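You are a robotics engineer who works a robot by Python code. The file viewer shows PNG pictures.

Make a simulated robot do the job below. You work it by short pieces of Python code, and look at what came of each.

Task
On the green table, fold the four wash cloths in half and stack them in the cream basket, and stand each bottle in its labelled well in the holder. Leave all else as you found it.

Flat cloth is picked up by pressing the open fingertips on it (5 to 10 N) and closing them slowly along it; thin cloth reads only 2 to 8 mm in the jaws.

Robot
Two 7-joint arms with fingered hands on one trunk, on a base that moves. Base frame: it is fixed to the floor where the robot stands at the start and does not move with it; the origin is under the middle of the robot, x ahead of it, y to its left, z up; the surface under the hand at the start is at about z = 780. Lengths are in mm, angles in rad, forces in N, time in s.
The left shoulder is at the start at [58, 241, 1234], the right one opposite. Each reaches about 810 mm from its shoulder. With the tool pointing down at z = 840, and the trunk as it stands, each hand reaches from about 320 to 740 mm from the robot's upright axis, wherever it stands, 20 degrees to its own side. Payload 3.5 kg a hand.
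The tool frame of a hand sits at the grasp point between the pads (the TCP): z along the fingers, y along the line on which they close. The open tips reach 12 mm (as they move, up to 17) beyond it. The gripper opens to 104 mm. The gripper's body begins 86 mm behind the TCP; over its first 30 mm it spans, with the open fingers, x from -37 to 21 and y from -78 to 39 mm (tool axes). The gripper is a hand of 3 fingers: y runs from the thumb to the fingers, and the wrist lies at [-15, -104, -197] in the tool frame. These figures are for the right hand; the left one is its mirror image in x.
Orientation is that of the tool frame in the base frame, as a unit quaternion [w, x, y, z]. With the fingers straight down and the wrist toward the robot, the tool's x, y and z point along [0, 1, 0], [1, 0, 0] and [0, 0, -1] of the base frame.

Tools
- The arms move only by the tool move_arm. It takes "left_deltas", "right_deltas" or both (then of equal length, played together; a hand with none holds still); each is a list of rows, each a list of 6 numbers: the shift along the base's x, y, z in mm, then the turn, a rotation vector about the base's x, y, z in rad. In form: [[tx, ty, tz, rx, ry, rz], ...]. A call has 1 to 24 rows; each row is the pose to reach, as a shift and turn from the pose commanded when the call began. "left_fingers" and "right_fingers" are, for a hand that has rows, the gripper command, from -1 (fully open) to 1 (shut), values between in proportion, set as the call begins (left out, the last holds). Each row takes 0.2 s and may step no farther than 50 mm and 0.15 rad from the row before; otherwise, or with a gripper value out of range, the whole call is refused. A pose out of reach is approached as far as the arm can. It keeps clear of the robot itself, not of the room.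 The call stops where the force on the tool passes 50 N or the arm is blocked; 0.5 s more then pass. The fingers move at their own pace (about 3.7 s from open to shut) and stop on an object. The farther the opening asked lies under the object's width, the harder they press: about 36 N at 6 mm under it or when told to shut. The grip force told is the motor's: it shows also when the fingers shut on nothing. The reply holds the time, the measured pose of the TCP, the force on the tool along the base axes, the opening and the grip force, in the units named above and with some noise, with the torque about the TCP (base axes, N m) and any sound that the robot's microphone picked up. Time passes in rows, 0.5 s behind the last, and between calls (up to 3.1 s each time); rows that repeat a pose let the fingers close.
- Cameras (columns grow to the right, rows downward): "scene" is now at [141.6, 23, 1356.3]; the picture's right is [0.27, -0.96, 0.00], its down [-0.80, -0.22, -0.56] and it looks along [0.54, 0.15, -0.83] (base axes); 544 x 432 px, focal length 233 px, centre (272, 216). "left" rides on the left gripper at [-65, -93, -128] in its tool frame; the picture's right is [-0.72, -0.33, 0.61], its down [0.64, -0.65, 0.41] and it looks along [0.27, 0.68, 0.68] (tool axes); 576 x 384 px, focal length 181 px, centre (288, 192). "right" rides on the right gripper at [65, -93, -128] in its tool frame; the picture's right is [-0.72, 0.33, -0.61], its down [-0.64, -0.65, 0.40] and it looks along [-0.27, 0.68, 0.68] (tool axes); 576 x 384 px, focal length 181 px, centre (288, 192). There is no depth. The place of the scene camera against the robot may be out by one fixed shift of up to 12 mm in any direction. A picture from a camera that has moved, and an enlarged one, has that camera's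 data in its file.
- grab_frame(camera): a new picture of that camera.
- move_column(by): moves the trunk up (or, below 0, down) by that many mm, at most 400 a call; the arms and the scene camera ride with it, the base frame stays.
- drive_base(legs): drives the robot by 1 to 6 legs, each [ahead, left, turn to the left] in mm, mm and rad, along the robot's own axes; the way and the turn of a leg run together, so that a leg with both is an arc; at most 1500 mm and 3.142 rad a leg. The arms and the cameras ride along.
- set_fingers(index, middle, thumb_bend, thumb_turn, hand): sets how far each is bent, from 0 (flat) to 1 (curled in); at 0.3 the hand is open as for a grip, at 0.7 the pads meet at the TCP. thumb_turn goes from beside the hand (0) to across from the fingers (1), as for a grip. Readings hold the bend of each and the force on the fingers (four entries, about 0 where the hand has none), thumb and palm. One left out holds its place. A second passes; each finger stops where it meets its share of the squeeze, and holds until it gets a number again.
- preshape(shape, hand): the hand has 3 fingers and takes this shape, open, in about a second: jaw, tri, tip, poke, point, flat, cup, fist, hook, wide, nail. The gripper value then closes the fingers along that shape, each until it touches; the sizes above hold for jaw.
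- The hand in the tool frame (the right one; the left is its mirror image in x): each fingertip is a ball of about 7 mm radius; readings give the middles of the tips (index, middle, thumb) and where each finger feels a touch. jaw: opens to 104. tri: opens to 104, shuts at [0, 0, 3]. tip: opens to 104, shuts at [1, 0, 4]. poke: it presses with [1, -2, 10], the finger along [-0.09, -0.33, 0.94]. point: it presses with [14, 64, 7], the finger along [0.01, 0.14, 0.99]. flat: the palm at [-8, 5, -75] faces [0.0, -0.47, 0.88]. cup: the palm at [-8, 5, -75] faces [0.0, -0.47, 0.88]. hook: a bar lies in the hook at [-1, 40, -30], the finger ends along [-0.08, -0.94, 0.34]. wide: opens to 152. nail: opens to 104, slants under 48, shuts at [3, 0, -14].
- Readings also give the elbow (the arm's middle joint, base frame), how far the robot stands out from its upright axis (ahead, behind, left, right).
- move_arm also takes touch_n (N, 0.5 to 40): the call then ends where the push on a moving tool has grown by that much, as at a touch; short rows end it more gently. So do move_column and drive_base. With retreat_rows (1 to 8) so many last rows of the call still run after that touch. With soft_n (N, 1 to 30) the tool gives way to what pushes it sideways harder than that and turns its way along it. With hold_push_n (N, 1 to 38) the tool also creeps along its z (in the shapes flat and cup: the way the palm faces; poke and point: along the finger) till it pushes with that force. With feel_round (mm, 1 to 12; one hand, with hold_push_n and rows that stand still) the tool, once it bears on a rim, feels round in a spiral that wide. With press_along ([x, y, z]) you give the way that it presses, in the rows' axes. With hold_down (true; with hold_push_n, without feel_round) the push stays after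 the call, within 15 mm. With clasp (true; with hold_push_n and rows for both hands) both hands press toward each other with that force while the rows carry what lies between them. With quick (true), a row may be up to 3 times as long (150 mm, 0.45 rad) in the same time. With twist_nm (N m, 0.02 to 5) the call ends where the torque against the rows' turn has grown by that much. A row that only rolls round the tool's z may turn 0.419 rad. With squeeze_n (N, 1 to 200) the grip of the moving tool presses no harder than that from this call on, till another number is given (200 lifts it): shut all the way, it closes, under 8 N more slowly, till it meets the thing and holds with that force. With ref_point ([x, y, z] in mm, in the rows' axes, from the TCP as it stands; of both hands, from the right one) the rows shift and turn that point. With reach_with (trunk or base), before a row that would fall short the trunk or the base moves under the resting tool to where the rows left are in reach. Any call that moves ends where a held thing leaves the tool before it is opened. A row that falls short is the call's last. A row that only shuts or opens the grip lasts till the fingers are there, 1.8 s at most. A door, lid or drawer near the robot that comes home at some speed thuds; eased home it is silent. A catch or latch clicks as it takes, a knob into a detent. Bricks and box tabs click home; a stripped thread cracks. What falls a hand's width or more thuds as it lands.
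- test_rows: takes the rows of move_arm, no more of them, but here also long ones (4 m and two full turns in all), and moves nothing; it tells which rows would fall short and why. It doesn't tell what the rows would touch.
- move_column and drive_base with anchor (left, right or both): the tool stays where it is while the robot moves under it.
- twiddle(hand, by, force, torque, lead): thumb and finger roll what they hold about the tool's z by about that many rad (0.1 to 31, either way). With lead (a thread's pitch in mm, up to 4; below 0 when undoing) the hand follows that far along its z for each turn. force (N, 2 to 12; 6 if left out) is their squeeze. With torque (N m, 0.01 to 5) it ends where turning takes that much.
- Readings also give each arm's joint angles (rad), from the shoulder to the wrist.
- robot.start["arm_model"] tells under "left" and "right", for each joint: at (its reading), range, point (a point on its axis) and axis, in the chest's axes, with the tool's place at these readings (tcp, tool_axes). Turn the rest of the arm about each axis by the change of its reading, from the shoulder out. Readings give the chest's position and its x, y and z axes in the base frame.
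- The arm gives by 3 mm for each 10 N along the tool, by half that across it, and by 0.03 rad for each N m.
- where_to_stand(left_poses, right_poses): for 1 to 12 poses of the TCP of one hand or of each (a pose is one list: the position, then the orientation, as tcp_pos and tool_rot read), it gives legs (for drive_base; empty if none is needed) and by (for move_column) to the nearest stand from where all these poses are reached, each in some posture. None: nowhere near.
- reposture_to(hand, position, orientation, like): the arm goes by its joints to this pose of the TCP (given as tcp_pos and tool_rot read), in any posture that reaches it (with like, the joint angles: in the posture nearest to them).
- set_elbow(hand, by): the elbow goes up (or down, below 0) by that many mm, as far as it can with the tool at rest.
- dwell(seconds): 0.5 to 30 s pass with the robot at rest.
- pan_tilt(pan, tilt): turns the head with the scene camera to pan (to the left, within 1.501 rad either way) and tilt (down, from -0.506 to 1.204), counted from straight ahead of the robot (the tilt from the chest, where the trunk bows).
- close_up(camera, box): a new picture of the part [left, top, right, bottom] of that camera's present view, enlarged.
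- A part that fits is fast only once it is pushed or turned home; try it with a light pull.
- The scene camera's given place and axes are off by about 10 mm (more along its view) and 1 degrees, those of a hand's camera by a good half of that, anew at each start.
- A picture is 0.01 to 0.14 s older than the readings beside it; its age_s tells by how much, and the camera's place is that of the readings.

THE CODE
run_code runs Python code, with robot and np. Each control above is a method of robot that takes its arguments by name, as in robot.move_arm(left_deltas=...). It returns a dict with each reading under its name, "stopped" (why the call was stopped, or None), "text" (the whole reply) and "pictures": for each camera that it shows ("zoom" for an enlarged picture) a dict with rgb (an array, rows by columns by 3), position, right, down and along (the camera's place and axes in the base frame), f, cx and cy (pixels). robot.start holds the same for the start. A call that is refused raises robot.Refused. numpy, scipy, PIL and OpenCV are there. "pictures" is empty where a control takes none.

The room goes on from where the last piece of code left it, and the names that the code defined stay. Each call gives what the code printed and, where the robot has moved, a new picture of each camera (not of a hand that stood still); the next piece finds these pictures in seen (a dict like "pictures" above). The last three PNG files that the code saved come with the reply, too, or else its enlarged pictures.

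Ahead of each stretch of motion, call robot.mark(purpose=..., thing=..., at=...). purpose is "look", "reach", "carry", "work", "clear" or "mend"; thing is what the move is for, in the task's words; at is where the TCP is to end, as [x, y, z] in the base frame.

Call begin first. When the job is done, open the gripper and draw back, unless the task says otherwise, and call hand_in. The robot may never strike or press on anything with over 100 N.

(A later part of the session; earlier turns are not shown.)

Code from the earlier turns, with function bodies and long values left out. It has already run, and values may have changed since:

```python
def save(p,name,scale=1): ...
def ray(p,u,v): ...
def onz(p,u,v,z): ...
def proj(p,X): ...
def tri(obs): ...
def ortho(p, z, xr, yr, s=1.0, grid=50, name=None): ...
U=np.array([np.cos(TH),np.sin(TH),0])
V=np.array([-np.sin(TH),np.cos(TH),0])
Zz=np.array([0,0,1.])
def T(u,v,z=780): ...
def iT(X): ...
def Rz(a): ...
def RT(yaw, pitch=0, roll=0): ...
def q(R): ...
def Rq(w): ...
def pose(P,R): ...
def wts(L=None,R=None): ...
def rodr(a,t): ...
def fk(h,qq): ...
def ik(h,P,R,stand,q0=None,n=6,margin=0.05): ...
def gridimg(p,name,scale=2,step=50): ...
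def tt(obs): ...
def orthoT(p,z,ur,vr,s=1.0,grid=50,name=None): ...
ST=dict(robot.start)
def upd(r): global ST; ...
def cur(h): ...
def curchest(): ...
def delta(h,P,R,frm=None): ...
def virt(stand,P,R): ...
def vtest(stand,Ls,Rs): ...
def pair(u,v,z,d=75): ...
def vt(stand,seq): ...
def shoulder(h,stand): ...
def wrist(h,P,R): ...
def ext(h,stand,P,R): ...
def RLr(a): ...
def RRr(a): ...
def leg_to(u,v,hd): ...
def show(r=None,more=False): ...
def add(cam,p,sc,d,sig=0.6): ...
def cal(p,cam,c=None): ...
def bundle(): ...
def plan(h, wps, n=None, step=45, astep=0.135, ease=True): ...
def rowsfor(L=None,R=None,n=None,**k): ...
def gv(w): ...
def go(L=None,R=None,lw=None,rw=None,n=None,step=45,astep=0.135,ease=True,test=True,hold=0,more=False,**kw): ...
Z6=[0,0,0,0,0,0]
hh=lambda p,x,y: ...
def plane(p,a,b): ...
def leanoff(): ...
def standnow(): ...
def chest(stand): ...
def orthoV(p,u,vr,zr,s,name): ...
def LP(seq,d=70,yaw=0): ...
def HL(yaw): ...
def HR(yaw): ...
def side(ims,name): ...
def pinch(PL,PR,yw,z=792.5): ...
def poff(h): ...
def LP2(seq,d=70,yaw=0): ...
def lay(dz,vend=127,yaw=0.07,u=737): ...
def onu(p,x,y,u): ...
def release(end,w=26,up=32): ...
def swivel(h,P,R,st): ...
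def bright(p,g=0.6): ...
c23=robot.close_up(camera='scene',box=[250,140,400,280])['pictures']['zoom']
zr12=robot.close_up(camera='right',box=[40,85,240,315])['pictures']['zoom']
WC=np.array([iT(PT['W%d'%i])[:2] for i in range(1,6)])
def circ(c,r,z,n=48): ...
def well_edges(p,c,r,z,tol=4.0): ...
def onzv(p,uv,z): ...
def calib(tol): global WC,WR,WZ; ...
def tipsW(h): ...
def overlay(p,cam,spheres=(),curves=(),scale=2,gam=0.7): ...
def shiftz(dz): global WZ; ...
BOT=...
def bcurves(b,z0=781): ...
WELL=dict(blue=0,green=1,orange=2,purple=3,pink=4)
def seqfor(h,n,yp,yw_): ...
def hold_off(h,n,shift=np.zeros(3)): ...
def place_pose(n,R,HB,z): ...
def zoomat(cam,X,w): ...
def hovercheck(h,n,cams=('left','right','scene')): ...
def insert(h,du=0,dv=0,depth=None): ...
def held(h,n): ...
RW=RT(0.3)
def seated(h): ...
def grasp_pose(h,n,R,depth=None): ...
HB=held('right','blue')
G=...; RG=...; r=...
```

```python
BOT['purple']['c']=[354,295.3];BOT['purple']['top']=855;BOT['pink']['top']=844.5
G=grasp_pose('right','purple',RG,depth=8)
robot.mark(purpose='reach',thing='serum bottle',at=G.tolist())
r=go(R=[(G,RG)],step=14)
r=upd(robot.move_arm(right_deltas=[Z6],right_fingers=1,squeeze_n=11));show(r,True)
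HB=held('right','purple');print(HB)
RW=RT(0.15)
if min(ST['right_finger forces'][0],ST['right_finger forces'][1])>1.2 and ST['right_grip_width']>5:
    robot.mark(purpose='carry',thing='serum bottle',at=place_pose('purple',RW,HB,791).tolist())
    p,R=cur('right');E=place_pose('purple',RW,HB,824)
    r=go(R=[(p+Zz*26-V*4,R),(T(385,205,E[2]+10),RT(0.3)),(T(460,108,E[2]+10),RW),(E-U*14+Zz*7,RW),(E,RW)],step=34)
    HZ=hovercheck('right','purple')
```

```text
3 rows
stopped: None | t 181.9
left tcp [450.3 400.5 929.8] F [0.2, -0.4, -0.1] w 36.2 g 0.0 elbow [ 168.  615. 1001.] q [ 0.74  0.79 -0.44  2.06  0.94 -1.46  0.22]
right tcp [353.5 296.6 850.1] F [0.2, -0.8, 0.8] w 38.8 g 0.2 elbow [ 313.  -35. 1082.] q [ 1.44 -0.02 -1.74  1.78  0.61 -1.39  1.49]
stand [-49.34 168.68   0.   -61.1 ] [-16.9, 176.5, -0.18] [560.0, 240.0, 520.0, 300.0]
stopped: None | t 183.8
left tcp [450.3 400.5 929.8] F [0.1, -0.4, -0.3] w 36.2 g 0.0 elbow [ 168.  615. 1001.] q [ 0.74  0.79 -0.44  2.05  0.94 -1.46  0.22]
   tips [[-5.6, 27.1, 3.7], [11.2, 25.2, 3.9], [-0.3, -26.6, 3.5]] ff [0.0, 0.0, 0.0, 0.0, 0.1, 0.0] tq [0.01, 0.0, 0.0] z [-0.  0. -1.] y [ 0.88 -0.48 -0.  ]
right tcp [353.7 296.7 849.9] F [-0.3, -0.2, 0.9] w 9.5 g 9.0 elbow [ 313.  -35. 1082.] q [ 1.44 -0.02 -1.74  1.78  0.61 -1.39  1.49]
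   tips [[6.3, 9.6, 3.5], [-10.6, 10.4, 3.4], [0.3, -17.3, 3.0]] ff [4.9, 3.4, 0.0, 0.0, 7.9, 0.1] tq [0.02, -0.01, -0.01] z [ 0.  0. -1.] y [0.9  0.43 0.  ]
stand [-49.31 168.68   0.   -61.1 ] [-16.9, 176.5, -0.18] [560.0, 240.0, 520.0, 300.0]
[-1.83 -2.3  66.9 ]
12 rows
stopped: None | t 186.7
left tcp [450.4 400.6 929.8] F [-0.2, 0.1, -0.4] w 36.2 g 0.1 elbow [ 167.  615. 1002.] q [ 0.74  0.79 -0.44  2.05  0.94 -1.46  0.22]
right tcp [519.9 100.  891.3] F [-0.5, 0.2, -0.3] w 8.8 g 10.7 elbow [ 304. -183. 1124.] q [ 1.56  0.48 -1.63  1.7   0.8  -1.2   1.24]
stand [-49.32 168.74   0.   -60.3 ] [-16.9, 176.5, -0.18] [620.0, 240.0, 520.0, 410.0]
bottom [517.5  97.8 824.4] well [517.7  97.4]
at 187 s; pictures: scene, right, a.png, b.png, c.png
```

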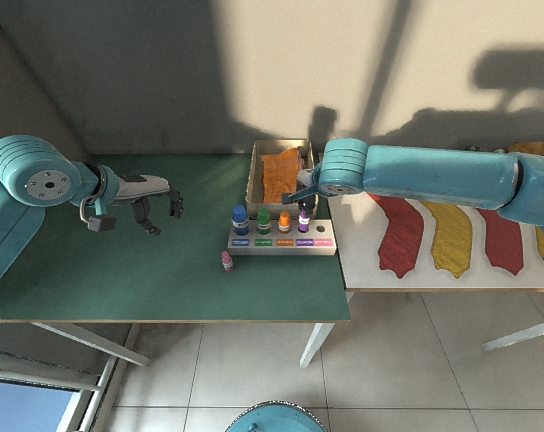

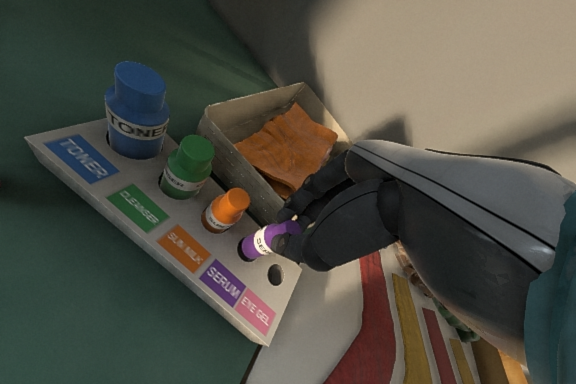

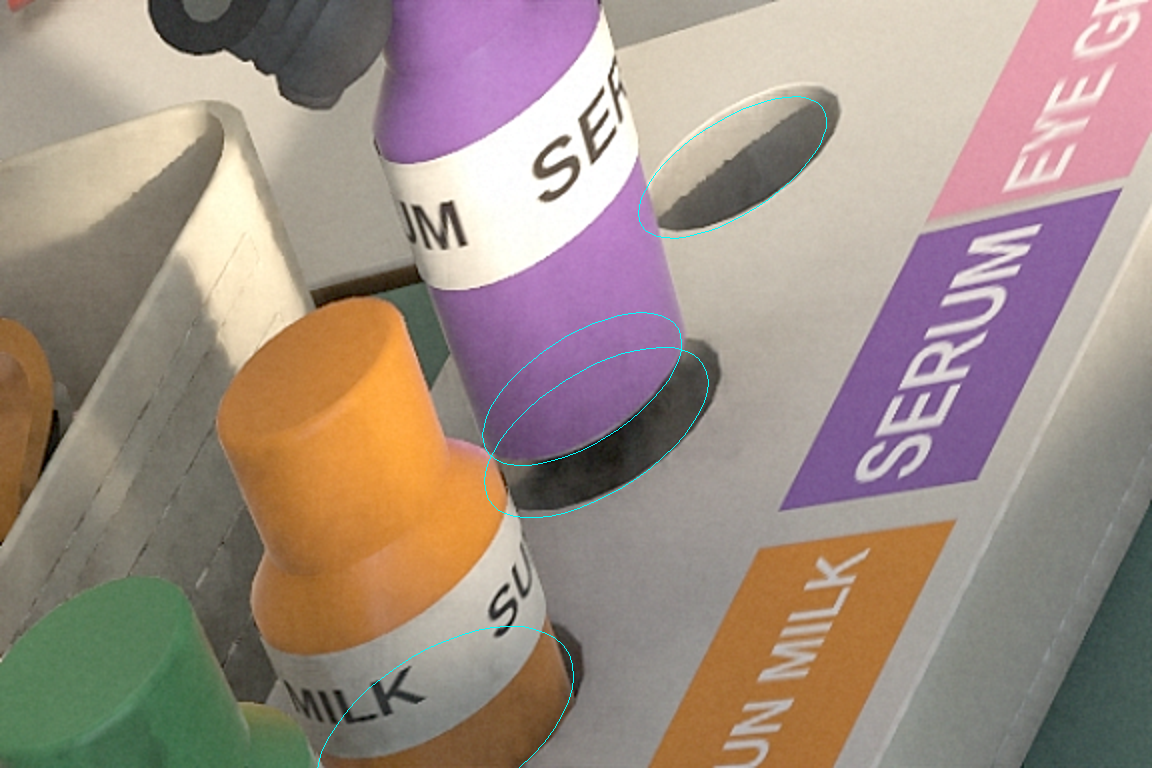

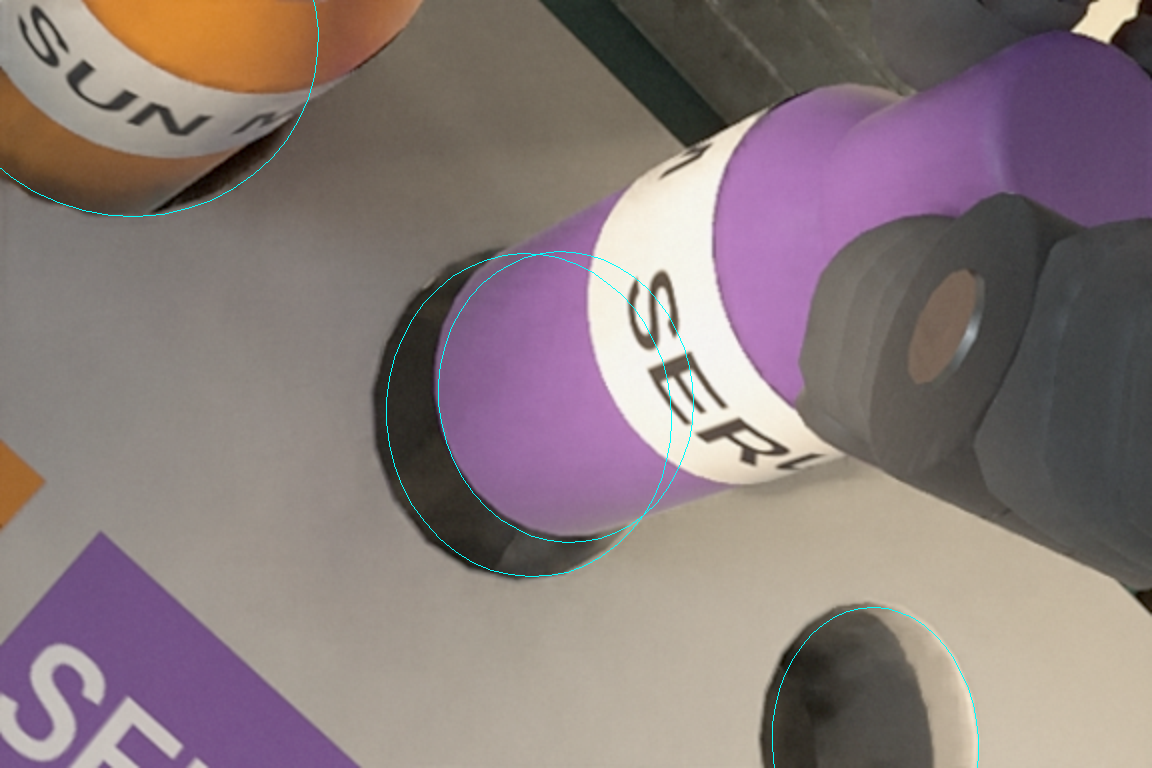

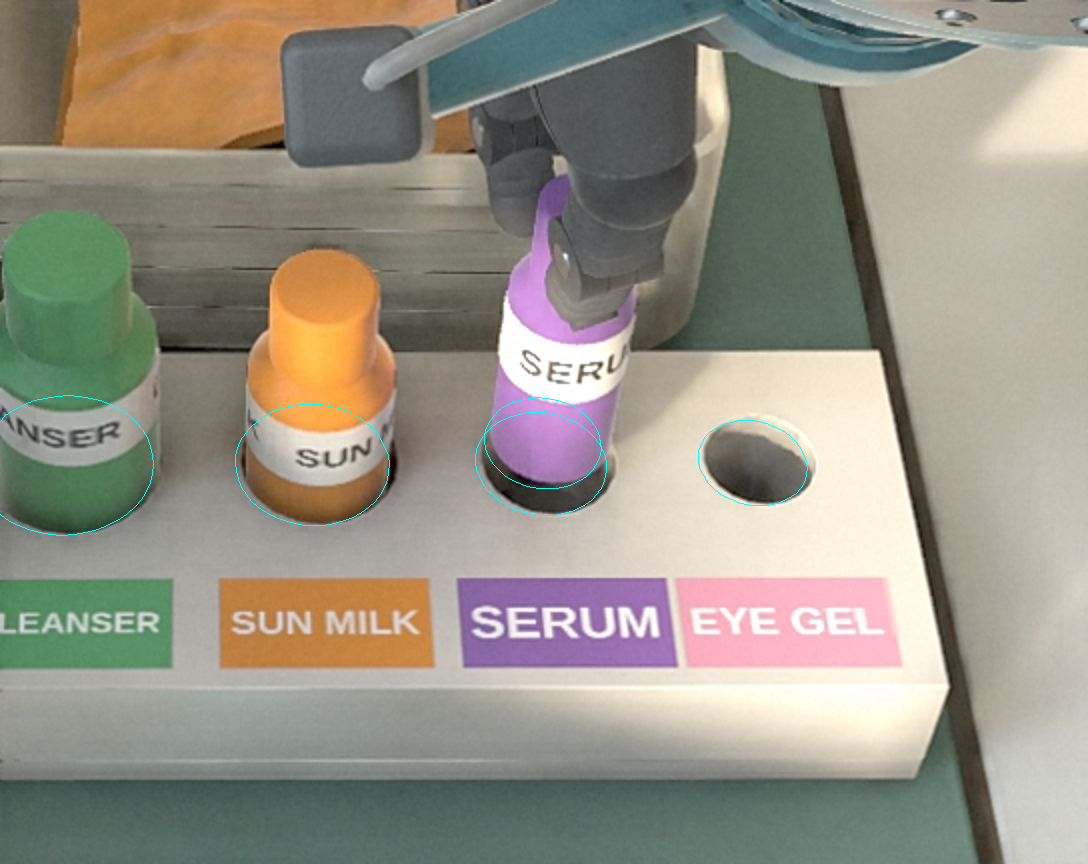

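```python
r=insert('right',-1.0,0.0)
if seated('right'):
    RG=RT(0.45);G=grasp_pose('right','pink',RG,depth=7)
    robot.mark(purpose='clear',thing='serum bottle',at=T(505,100,897).tolist())
    p,R=cur('right')
    rows=rowsfor(R=[(p+Zz*30,R),(T(455,125,900),RT(0.25)),(T(420,230,890),RG),(G+Zz*30,RG)],step=40);rows['right_deltas']=[Z6]+rows['right_deltas']
    t=robot.test_rows(**rows)['text'];print(t[:400])
    if 'fall short' not in t:
        r=upd(robot.move_arm(**rows,right_fingers=gv(33)));show(r)
        zg=zoomat('right',T(*BOT['pink']['c'],825),110);zs_=zoomat('left',T(*BOT['pink']['c'],825),110)
        cv=bcurves(BOT['pink'],783)
        side([overlay(zg,'right',curves=cv,scale=1),overlay(zs_,'left',curves=cv,scale=1)],'a.png')
```

```text
stopped stopped in row 9 (right hand): the force on the tool changed by as much as was asked; the commanded pose now lies on the row's line, as far along as the tool got bottom [517.   98.4 790.9] F [-0.1, -0.5, 1.0] w 8.8 [7.3, 4.2, 0.0, 0.1, 10.7, 0.1] 189.0
every row is in reach
right fingertips at the last pose, as now bent (base frame): [[475.0, 212.0, 867.0], [481.0, 195.0, 867.0], [454.0, 200.0, 868.0]]
stopped: None | t 192.7
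left tcp [450.3 400.4 930. ] F [0.4, 0.5, -0.7] w 36.2 g 0.1 elbow [ 168.  615. 1002.] q [ 0.74  0.79 -0.44  2.05  0.94 -1.46  0.22]
right tcp [420.9 288.1 870.8] F [-0.2, -1.2, -0.2] w 30.1 g 0.0 elbow [ 319.  -48. 1098.] q [ 1.48  0.02 -1.66  1.61  0.71 -1.27  1.29]
stand [-49.35 168.55   0.   -60.7 ] [-16.9, 176.5, -0.18] [560.0, 240.0, 520.0, 300.0]
at 193 s; pictures: scene, right, a.png
```

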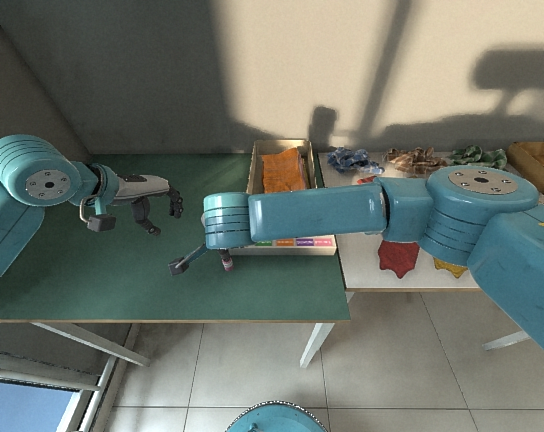

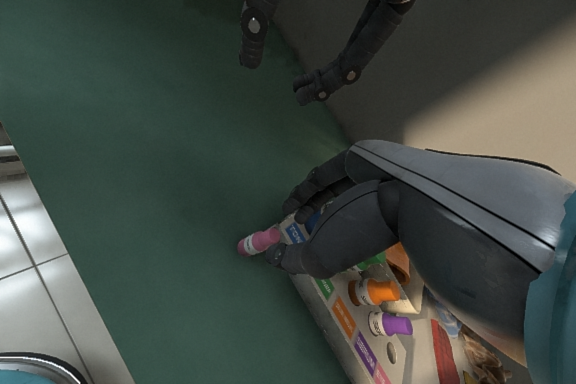

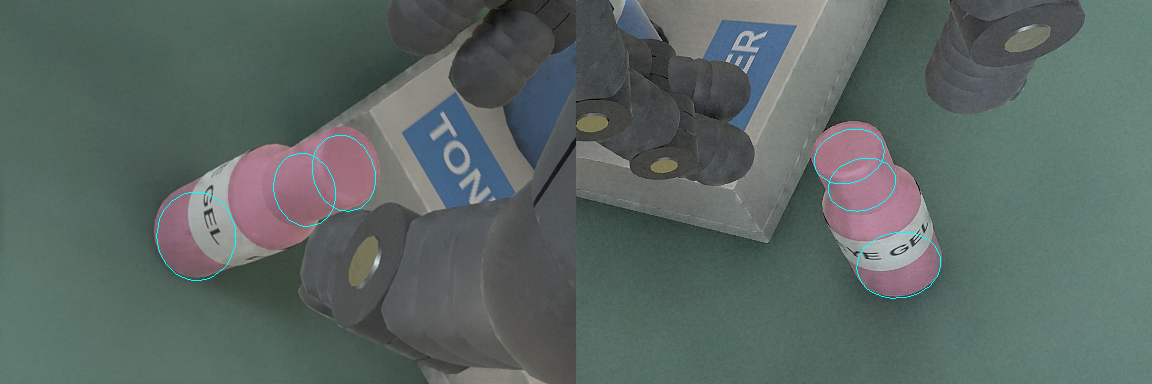

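```python
BOT['pink']['c']=[422.6,287.0];BOT['pink']['top']=846;BOT['pink']['rc']=7.4
G=grasp_pose('right','pink',RG,depth=7.5)+RG[:,1]*1.0
robot.mark(purpose='reach',thing='eye gel bottle',at=G.tolist())
r=go(R=[(G,RG)],step=12)
r=upd(robot.move_arm(right_deltas=[Z6],right_fingers=1,squeeze_n=10));show(r,True)
HB=held('right','pink');print(HB)
RW=RT(0.1)
if min(ST['right_finger forces'][0],ST['right_finger forces'][1])>1.0 and ST['right_grip_width']>2:
    robot.mark(purpose='carry',thing='eye gel bottle',at=place_pose('pink',RW,HB,791).tolist())
    p,R=cur('right');E=place_pose('pink',RW,HB,824)
    r=go(R=[(p+Zz*26-V*4-U*3,R),(T(418,190,E[2]+10),RT(0.3)),(T(458,66,E[2]+10),RW),(E-U*14+Zz*7,RW),(E,RW)],step=34,more=True)
    HZ=hovercheck('right','pink')
```

```text
3 rows
stopped: None | t 193.7
left tcp [450.2 400.6 929.8] F [0.2, 0.3, -0.3] w 36.2 g 0.1 elbow [ 168.  615. 1002.] q [ 0.74  0.79 -0.44  2.05  0.94 -1.46  0.22]
right tcp [423.3 288.6 841.7] F [-0.2, -0.5, 0.7] w 30.1 g 0.1 elbow [ 314.  -48. 1081.] q [ 1.43  0.02 -1.7   1.57  0.64 -1.21  1.3 ]
stand [-49.4  168.65   0.   -60.7 ] [-16.9, 176.5, -0.18] [560.0, 240.0, 520.0, 300.0]
stopped: None | t 195.4
left tcp [450.3 400.5 929.8] F [0.1, 0.6, -0.4] w 36.2 g 0.1 elbow [ 168.  615. 1002.] q [ 0.74  0.79 -0.44  2.05  0.94 -1.46  0.22]
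   tips [[-5.6, 27.1, 3.7], [11.2, 25.2, 3.9], [-0.3, -26.6, 3.5]] ff [0.0, 0.0, 0.0, 0.0, 0.1, 0.1] tq [-0.13, 0.01, -0.05] z [-0.  0. -1.] y [ 0.88 -0.48 -0.  ]
right tcp [423.2 288.7 842.3] F [0.1, -0.7, 1.1] w 1.8 g 7.2 elbow [ 314.  -48. 1081.] q [ 1.43  0.02 -1.69  1.57  0.64 -1.21  1.3 ]
   tips [[5.7, 7.6, 5.5], [-11.6, 10.4, 3.6], [-0.8, -13.1, 3.8]] ff [6.9, 3.3, 0.1, 0.0, 9.0, 0.0] tq [0.1, 0.05, 0.07] z [ 0.01  0.01 -1.  ] y [0.9  0.44 0.01]
stand [-49.37 168.65   0.   -60.7 ] [-16.9, 176.5, -0.18] [560.0, 240.0, 520.0, 300.0]
[-2.51 -0.4  59.3 ]
at 195 s; pictures: scene, right
```

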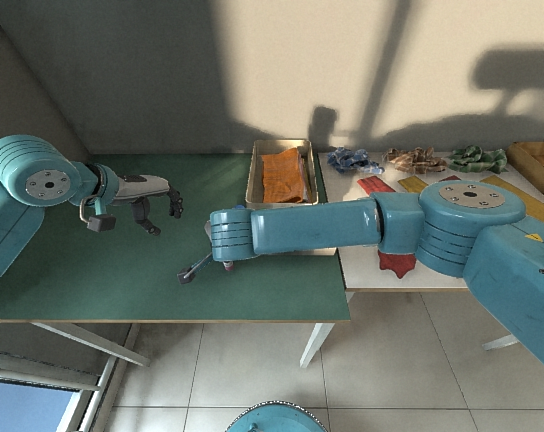

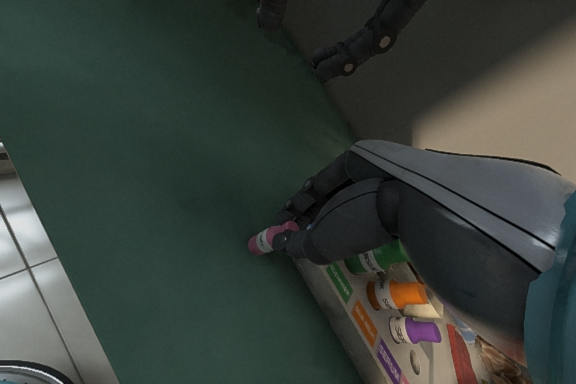

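```python
zg=zoomat('right',T(*BOT['pink']['c'],815),100);zs_=zoomat('left',T(*BOT['pink']['c'],820),100)
cv=bcurves(BOT['pink'],783)
overlay(zg,'right',curves=cv).save('a.png');overlay(zs_,'left',curves=cv).save('b.png')
```

```text
at 195 s; pictures: a.png, b.png
```

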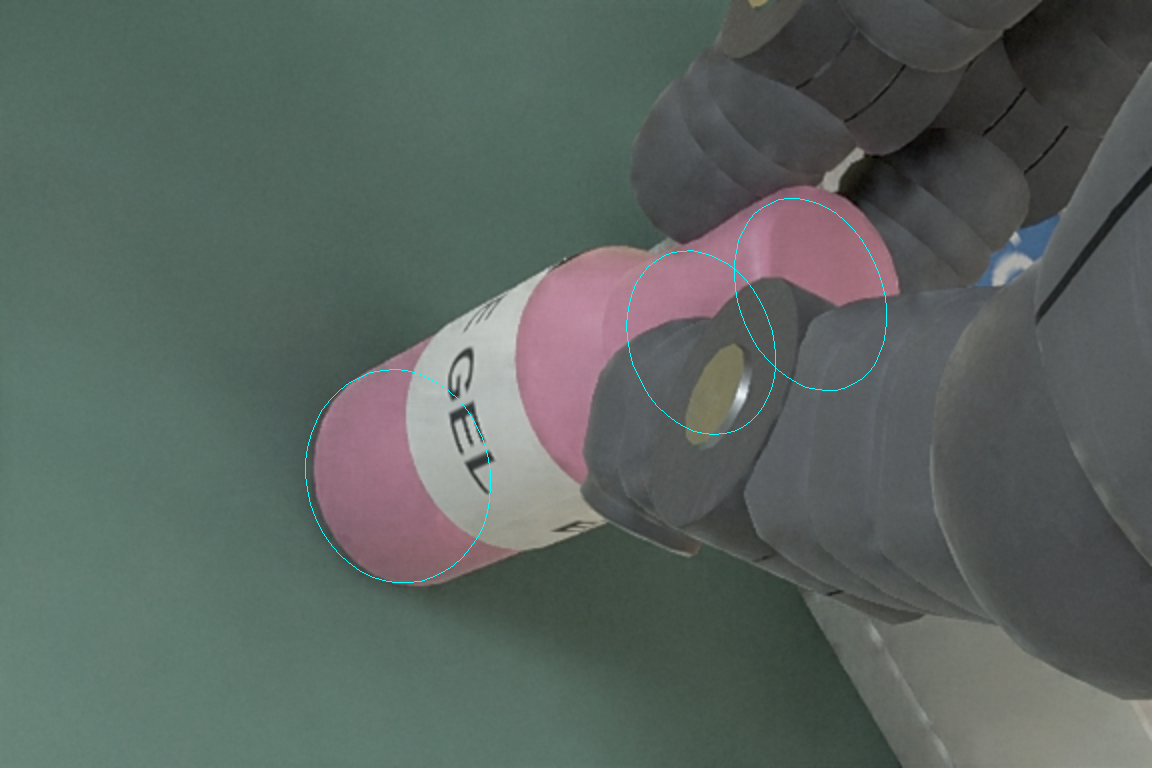

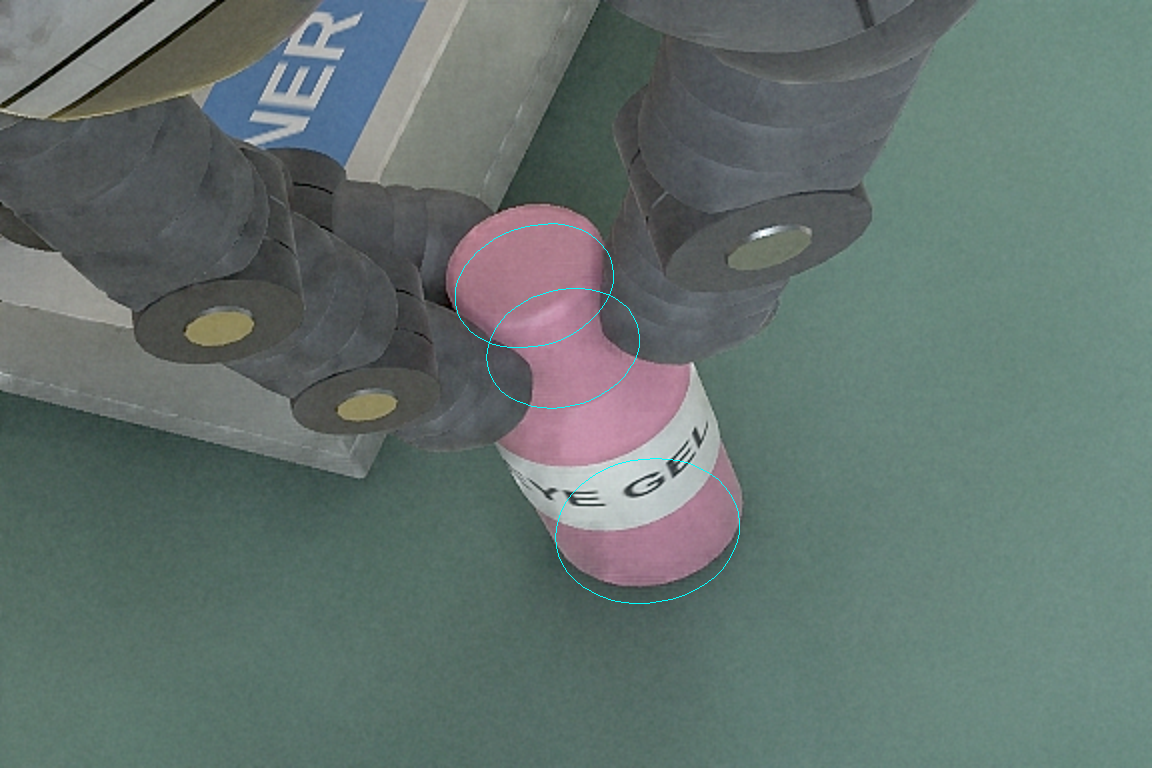

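```python
HB=np.array([-2.5,-1.0,57.8])
robot.mark(purpose='carry',thing='eye gel bottle',at=place_pose('pink',RW,HB,791).tolist())
p,R=cur('right');E=place_pose('pink',RW,HB,824)
r=go(R=[(p+Zz*26-V*4-U*3,R),(T(418,190,E[2]+10),RT(0.3)),(T(458,66,E[2]+10),RW),(E-U*14+Zz*7,RW),(E,RW)],step=34,more=True)
HZ=hovercheck('right','pink')
```

```text
12 rows
stopped: None | t 198.3
left tcp [450.3 400.4 930. ] F [0.2, 0.0, 0.2] w 36.2 g 0.0 elbow [ 168.  615. 1002.] q [ 0.74  0.79 -0.44  2.06  0.94 -1.46  0.22]
   tips [[-5.6, 27.1, 3.7], [11.2, 25.2, 3.9], [-0.3, -26.6, 3.5]] ff [0.1, 0.1, 0.0, 0.1, 0.1, 0.1] tq [0.0, 0.05, -0.01] z [-0.  0. -1.] y [ 0.88 -0.48 -0.  ]
right tcp [518.6  53.6 881.4] F [-0.2, -0.6, 0.1] w 1.4 g 9.9 elbow [ 288. -216. 1120.] q [ 1.54  0.59 -1.63  1.76  0.78 -1.19  1.25]
   tips [[5.7, 7.6, 5.5], [-11.6, 10.4, 3.6], [0.0, -12.3, 4.2]] ff [8.5, 5.2, 0.1, 0.0, 12.4, 0.0] tq [0.08, -0.04, 0.02] z [-0.01 -0.01 -1.  ] y [ 0.99  0.1  -0.01]
stand [-49.35 168.56   0.   -61.  ] [-16.9, 176.5, -0.18] [620.0, 240.0, 520.0, 450.0]
bottom [517.5  50.7 823.6] well [517.8  51.4]
at 198 s; pictures: scene, right, a.png, b.png, c.png
```

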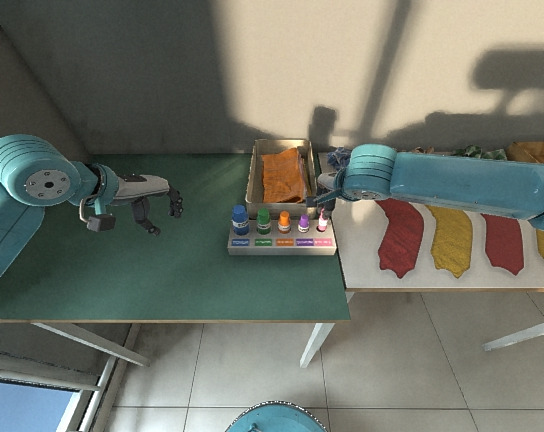

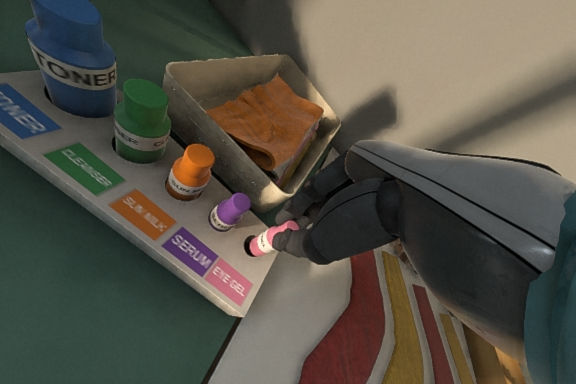

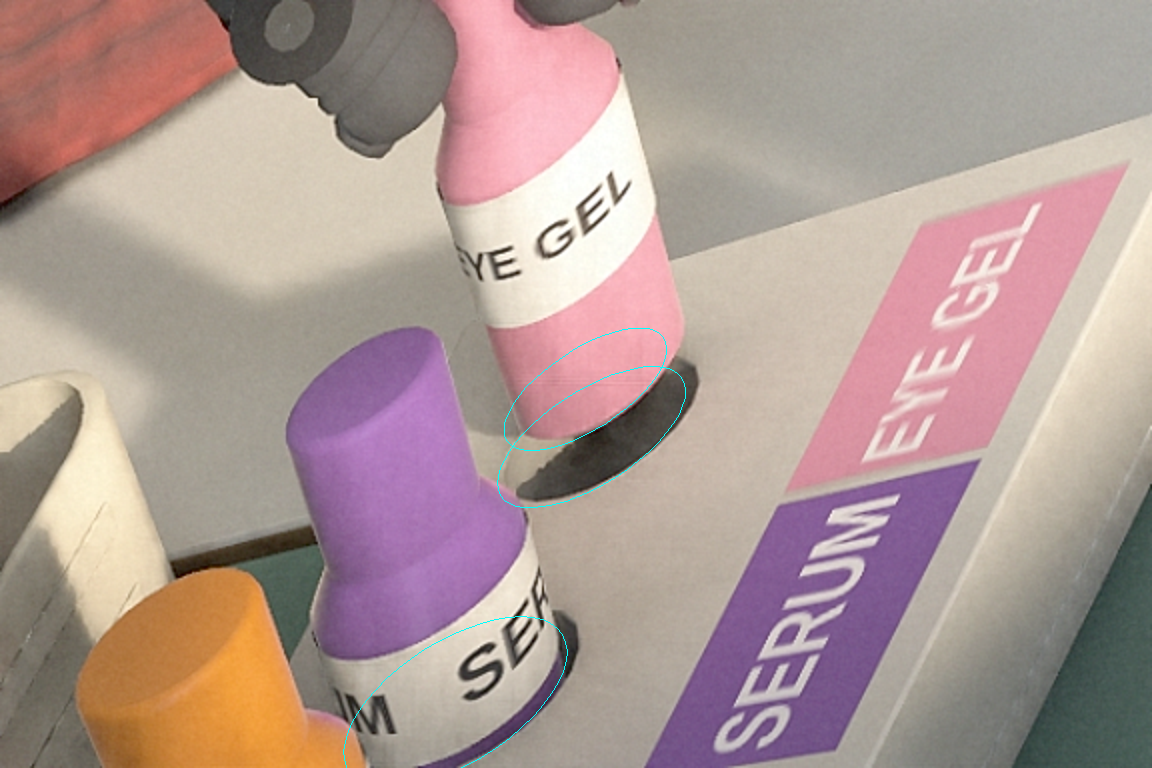

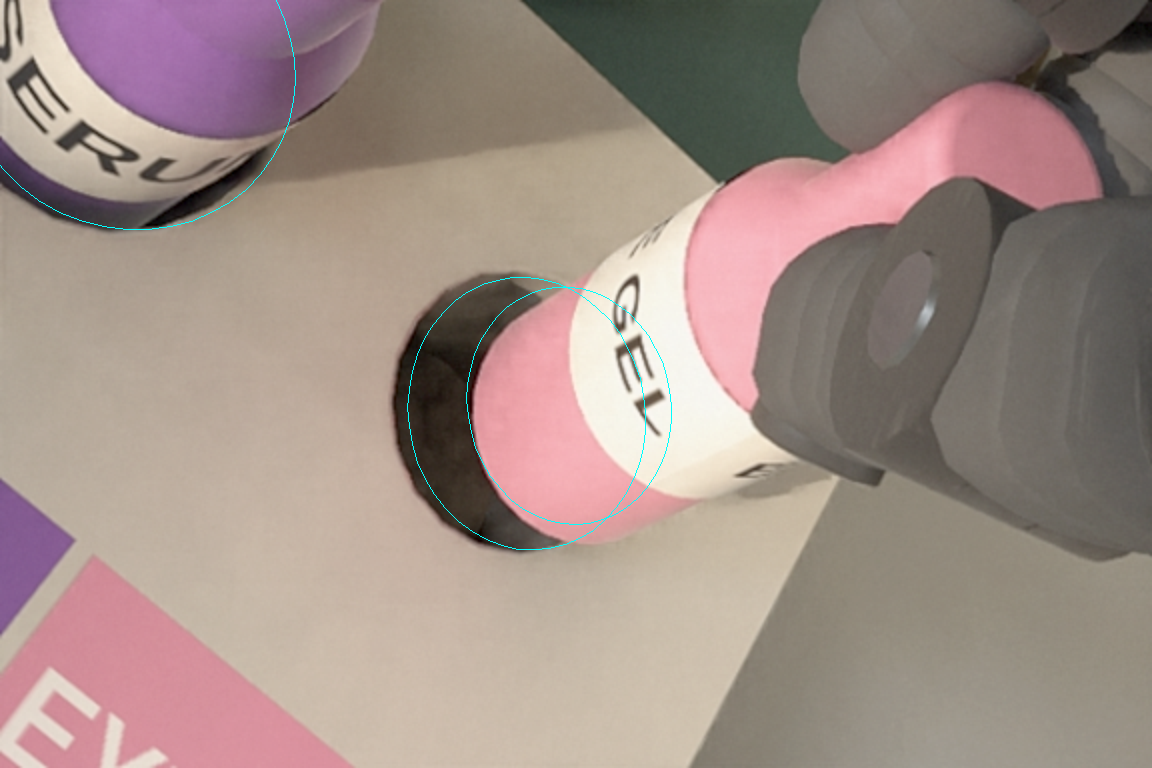

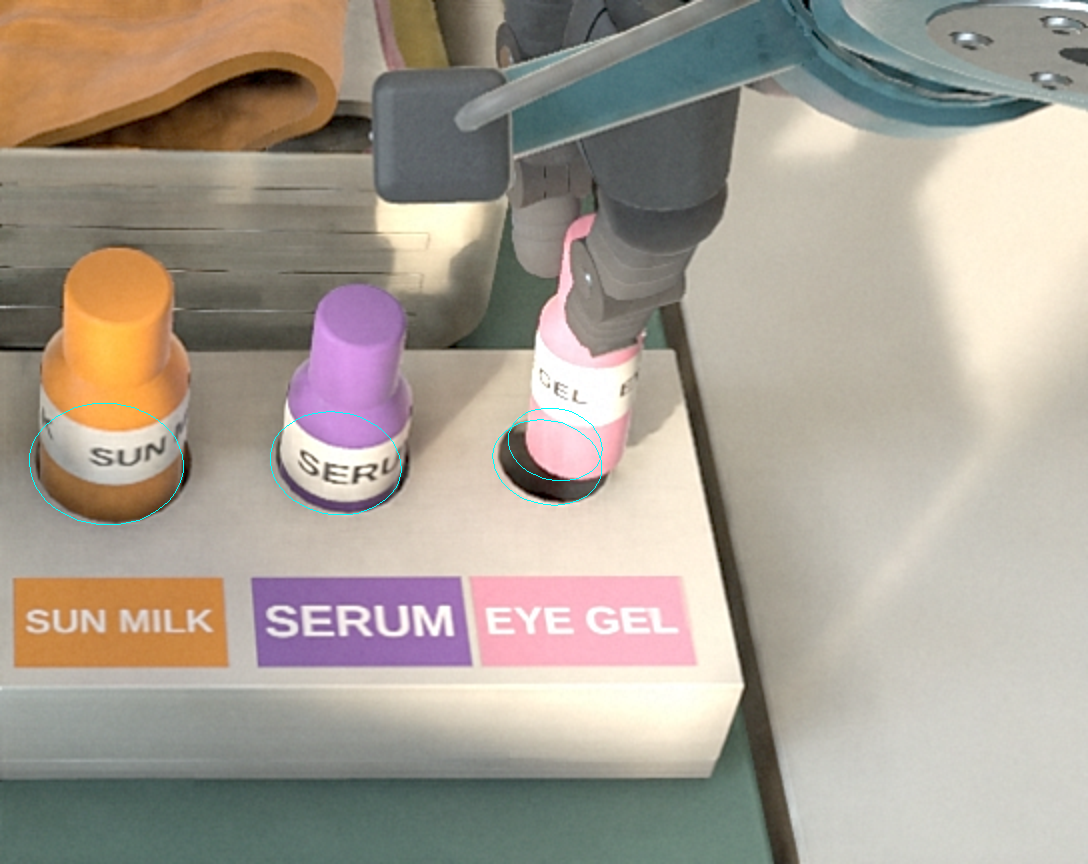

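```python
p,R=cur('right');b=iT(p+R@HB);D=b[2]-781
zs_=np.r_[1,3,np.arange(7,D,5),D];rv=(U*0.048).tolist()
rows=[[*T(0.3,0.5,-z).tolist(),*rv] for z in zs_]
r=upd(robot.move_arm(right_deltas=rows,touch_n=3.5));p,R=cur('right')
print(r['stopped'],iT(p+R@HB).round(1),ST['right_ft_force'],ST['right_finger forces'])
zg=zoomat('right',T(*WC[4],825),110);zs_=zoomat('scene',T(*WC[4],825),90)
side([overlay(zg,'right',scale=1),overlay(zs_,'scene',scale=1)],'a.png')
```

```text
stopped in row 10 (right hand): the force on the tool changed by as much as was asked; the commanded pose now lies on the row's line, as far along as the tool got [518.3  54.9 792.2] [-1.0, -0.3, 1.9] [8.9, 4.6, 0.0, 0.0, 12.1, 0.0]
at 201 s; pictures: scene, right, a.png
```

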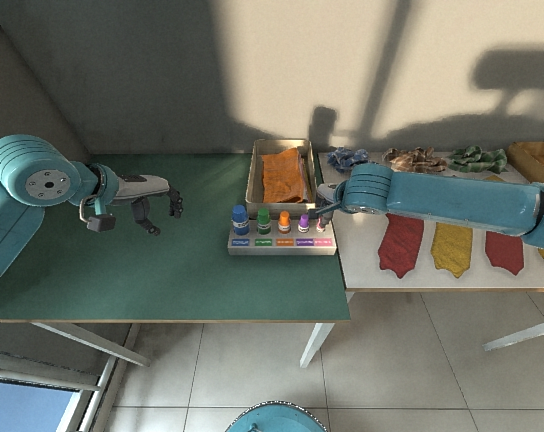

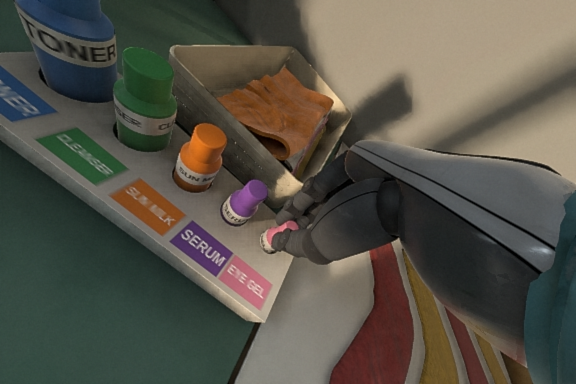

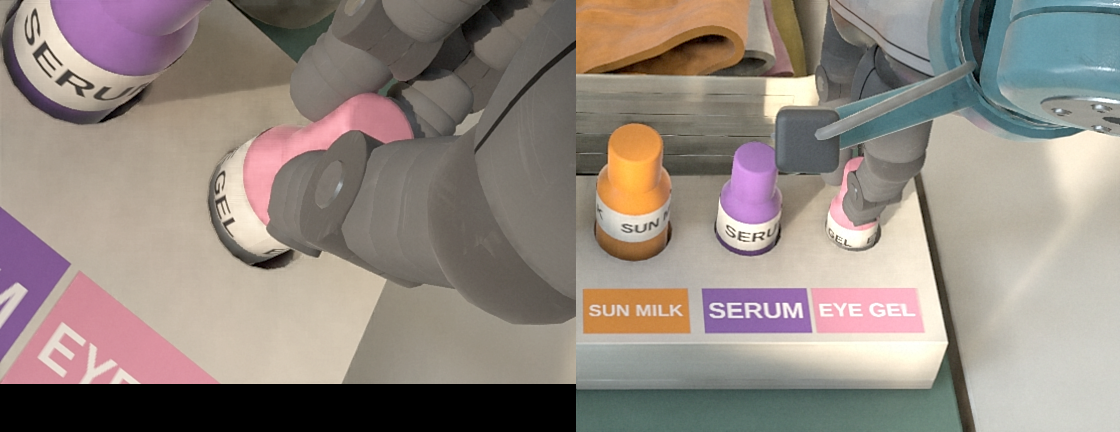

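```python
robot.mark(purpose='clear',thing='eye gel bottle',at=T(400,-60,980).tolist())
p,R=cur('right')
rows=rowsfor(R=[(p+Zz*30,R),(p+Zz*62-U*12-V*6,RT(0.15))],step=25);rows['right_deltas']=[Z6]+rows['right_deltas']
r=upd(robot.move_arm(**rows,right_fingers=gv(26)));show(r)
r=go(R=[(T(420,-70,975),RT(0.3))],L=[(T(420,450,975),RT(-0.45))],lw=104,rw=104,n=8)
f1=robot.close_up(camera='scene',box=[215,125,355,265])['pictures']['zoom'];gridimg(f1,'a.png')
f2=zoomat('right',T(620,150,820),260);gridimg(bright(f2,0.8),'b.png')
f3=zoomat('left',T(620,150,820),220);gridimg(bright(f3,0.8),'c.png')
```

```text
stopped: None | t 203.1
left tcp [450.2 400.6 929.7] F [0.6, -0.1, -0.1] w 36.2 g 0.0 elbow [ 168.  615. 1001.] q [ 0.74  0.79 -0.44  2.05  0.94 -1.46  0.22]
right tcp [507.   48.2 912.1] F [-0.2, -0.6, -0.2] w 24.4 g 0.1 elbow [ 280. -231. 1130.] q [ 1.56  0.65 -1.57  1.85  0.83 -1.22  1.18]
stand [-49.31 168.68   0.   -61.1 ] [-16.9, 176.5, -0.18] [620.0, 240.0, 520.0, 460.0]
8 rows
stopped: None | t 205.1
left tcp [419.7 449.3 975.1] F [0.2, 0.4, -0.8] w 103.0 g 0.0 elbow [ 137.  653. 1031.] q [ 0.68  0.96 -0.26  2.17  1.11 -1.5   0.26]
right tcp [419.9 -69.4 974.5] F [0.3, -0.8, -0.1] w 101.3 g 0.0 elbow [ 162. -343. 1165.] q [ 1.66  1.21 -1.49  2.26  1.09 -1.14  0.86]
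stand [-49.31 168.68   0.   -61.  ] [-16.9, 176.5, -0.18] [550.0, 240.0, 560.0, 580.0]
at 205 s; pictures: scene, right, left, a.png, b.png, c.png
```

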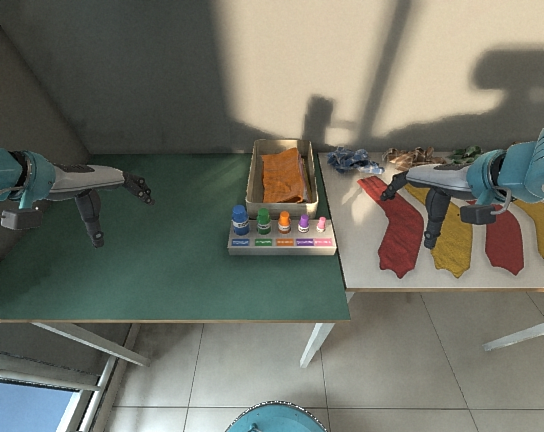

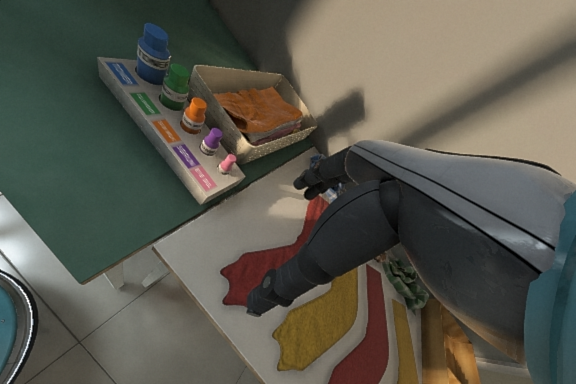

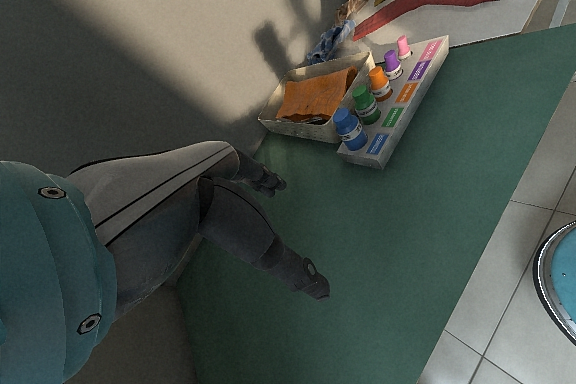

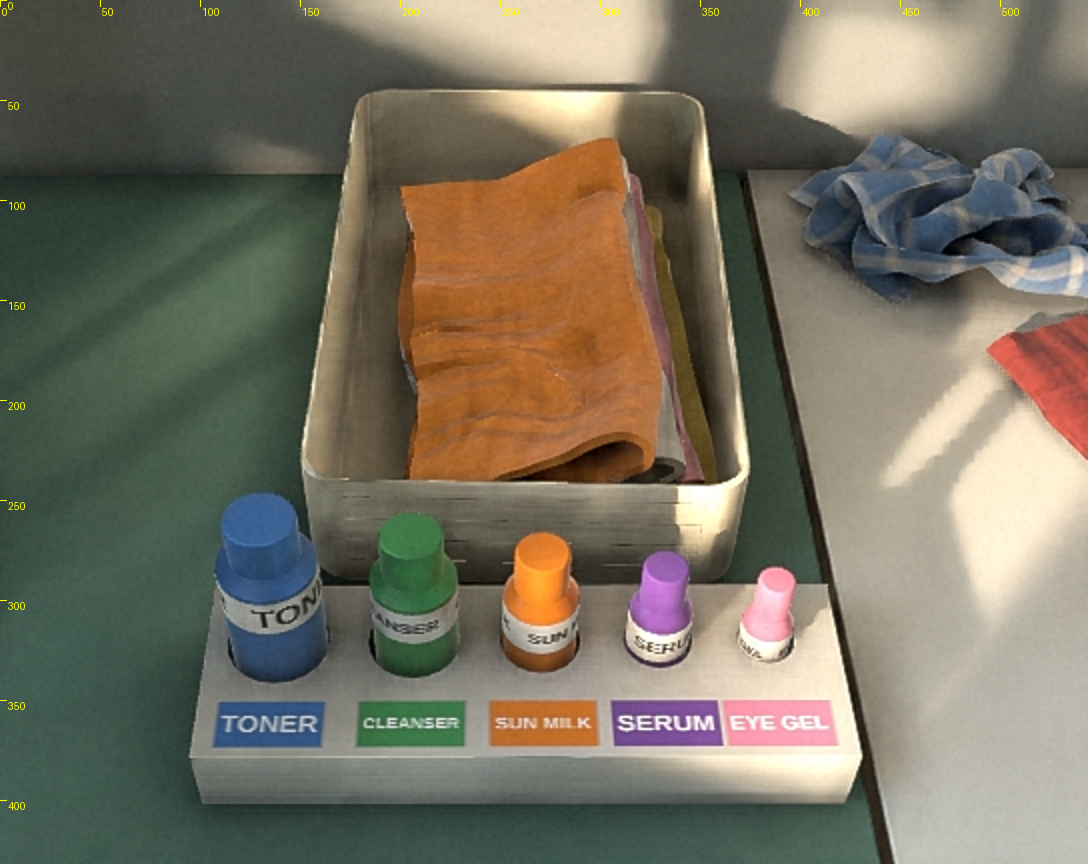

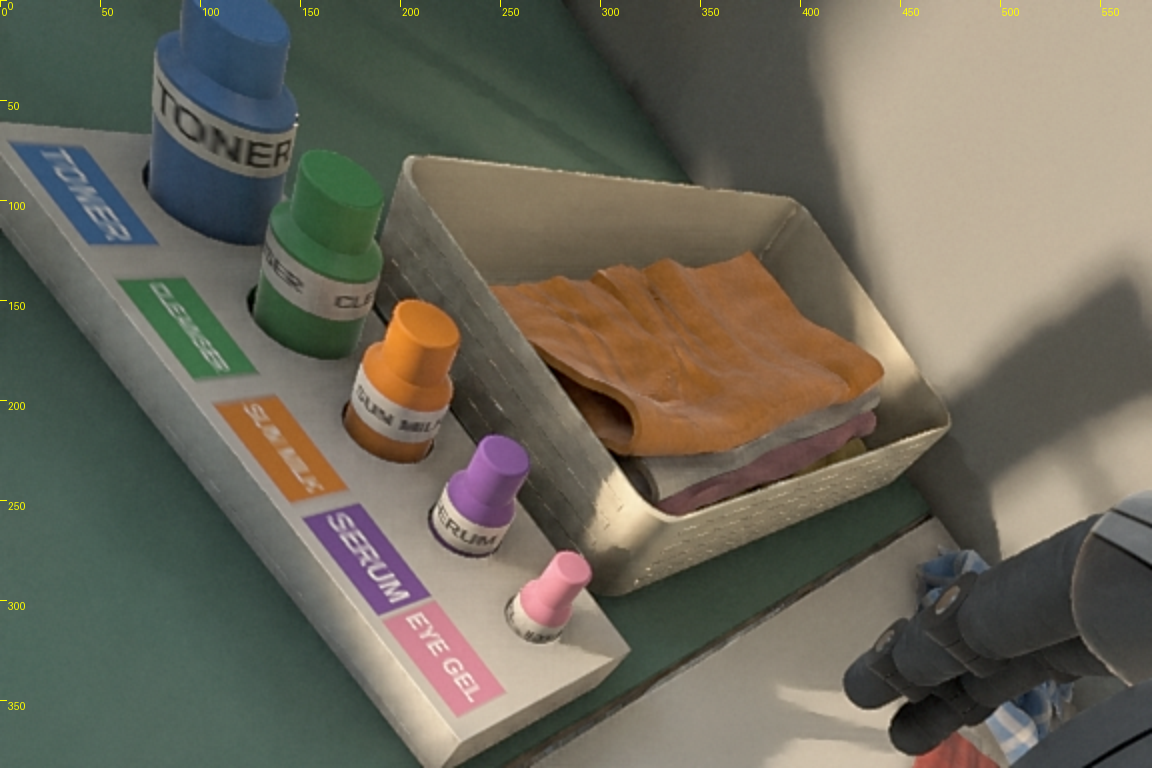

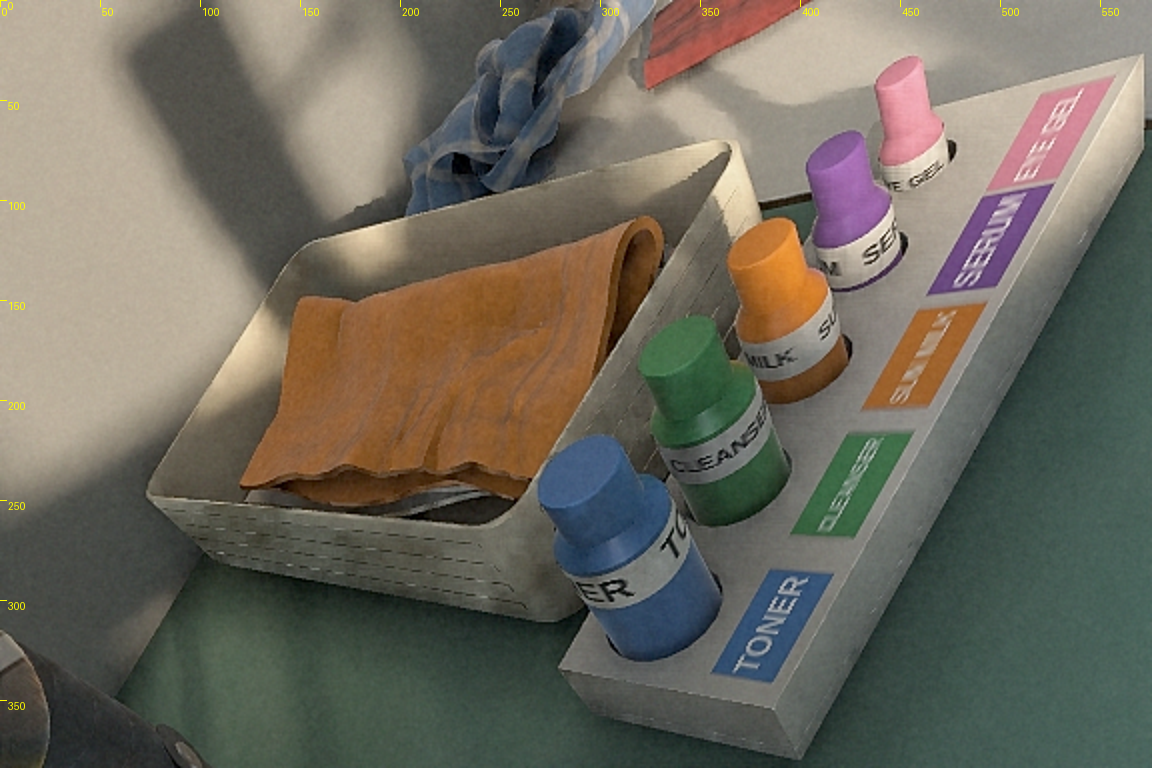

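```python
s_,r_,l_=cal(f1,'scene'),cal(f2,'right'),cal(f3,'left')
print('near loop top',tt([hh(s_,622,432),hh(l_,638,218)]))
print('far fold end',tt([hh(s_,612,140),hh(r_,880,365),hh(l_,303,297)]))
print('far free corner',tt([hh(s_,401,187),hh(r_,750,253),hh(l_,241,487)]))
print('rim far right',tt([hh(s_,697,97),hh(r_,948,420),hh(l_,310,242)]),'rim near right',tt([hh(s_,738,478),hh(r_,672,518),hh(l_,733,143)]))
for n,(a,b,c) in dict(green=((410,535),(340,182),(681,348)),orange=((543,551),(428,325),(762,246)),purple=((665,569),(503,457),(835,156)),pink=((776,581),(571,570),(899,76))).items():
    print(n,tt([hh(s_,*a),hh(r_,*b),hh(l_,*c)]),WC[WELL[n]].round())
print('blue',tt([hh(s_,259,519),hh(l_,584,475)]),WC[0].round())
```

```text
near loop top (array([592., 110., 866.]), [1.9, 1.9])
far fold end (array([834., 101., 857.]), [2.2, 1.5, 0.7])
far free corner (array([828., 216., 831.]), [1.6, 0.7, 1.2])
rim far right (array([875.,  49., 856.]), [3.7, 1.8, 2.4]) rim near right (array([582.,  58., 851.]), [0.7, 1.8, 1.7])
green (array([516., 199., 883.]), [1.9, 0.8, 1.2]) [517. 201.]
orange (array([517., 147., 874.]), [1.7, 0.5, 1.3]) [518. 147.]
purple (array([517.,  98., 863.]), [1.2, 0.6, 0.6]) [518.  97.]
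pink (array([518.,  52., 854.]), [1.4, 0.7, 0.8]) [518.  51.]
blue (array([518., 257., 892.]), [1.6, 1.6]) [517. 259.]
at 205 s; pictures: none, as the robot has not moved
```

```python
pts=[(tri([hh(s_,622,432),hh(l_,638,218)])[0],3),(tri([hh(s_,612,140),hh(r_,880,365),hh(l_,303,297)])[0],3),(tri([hh(s_,401,187),hh(r_,750,253),hh(l_,241,487)])[0],3)]
side([overlay(c23,'scene',pts,scale=1),overlay(zr12,'right',pts,scale=1)],'a.png')
now=robot.close_up(camera='right',box=[200,65,320,165])['pictures']['zoom'];overlay(now,'right',pts).save('b.png')
```

```text
at 205 s; pictures: a.png, b.png
```

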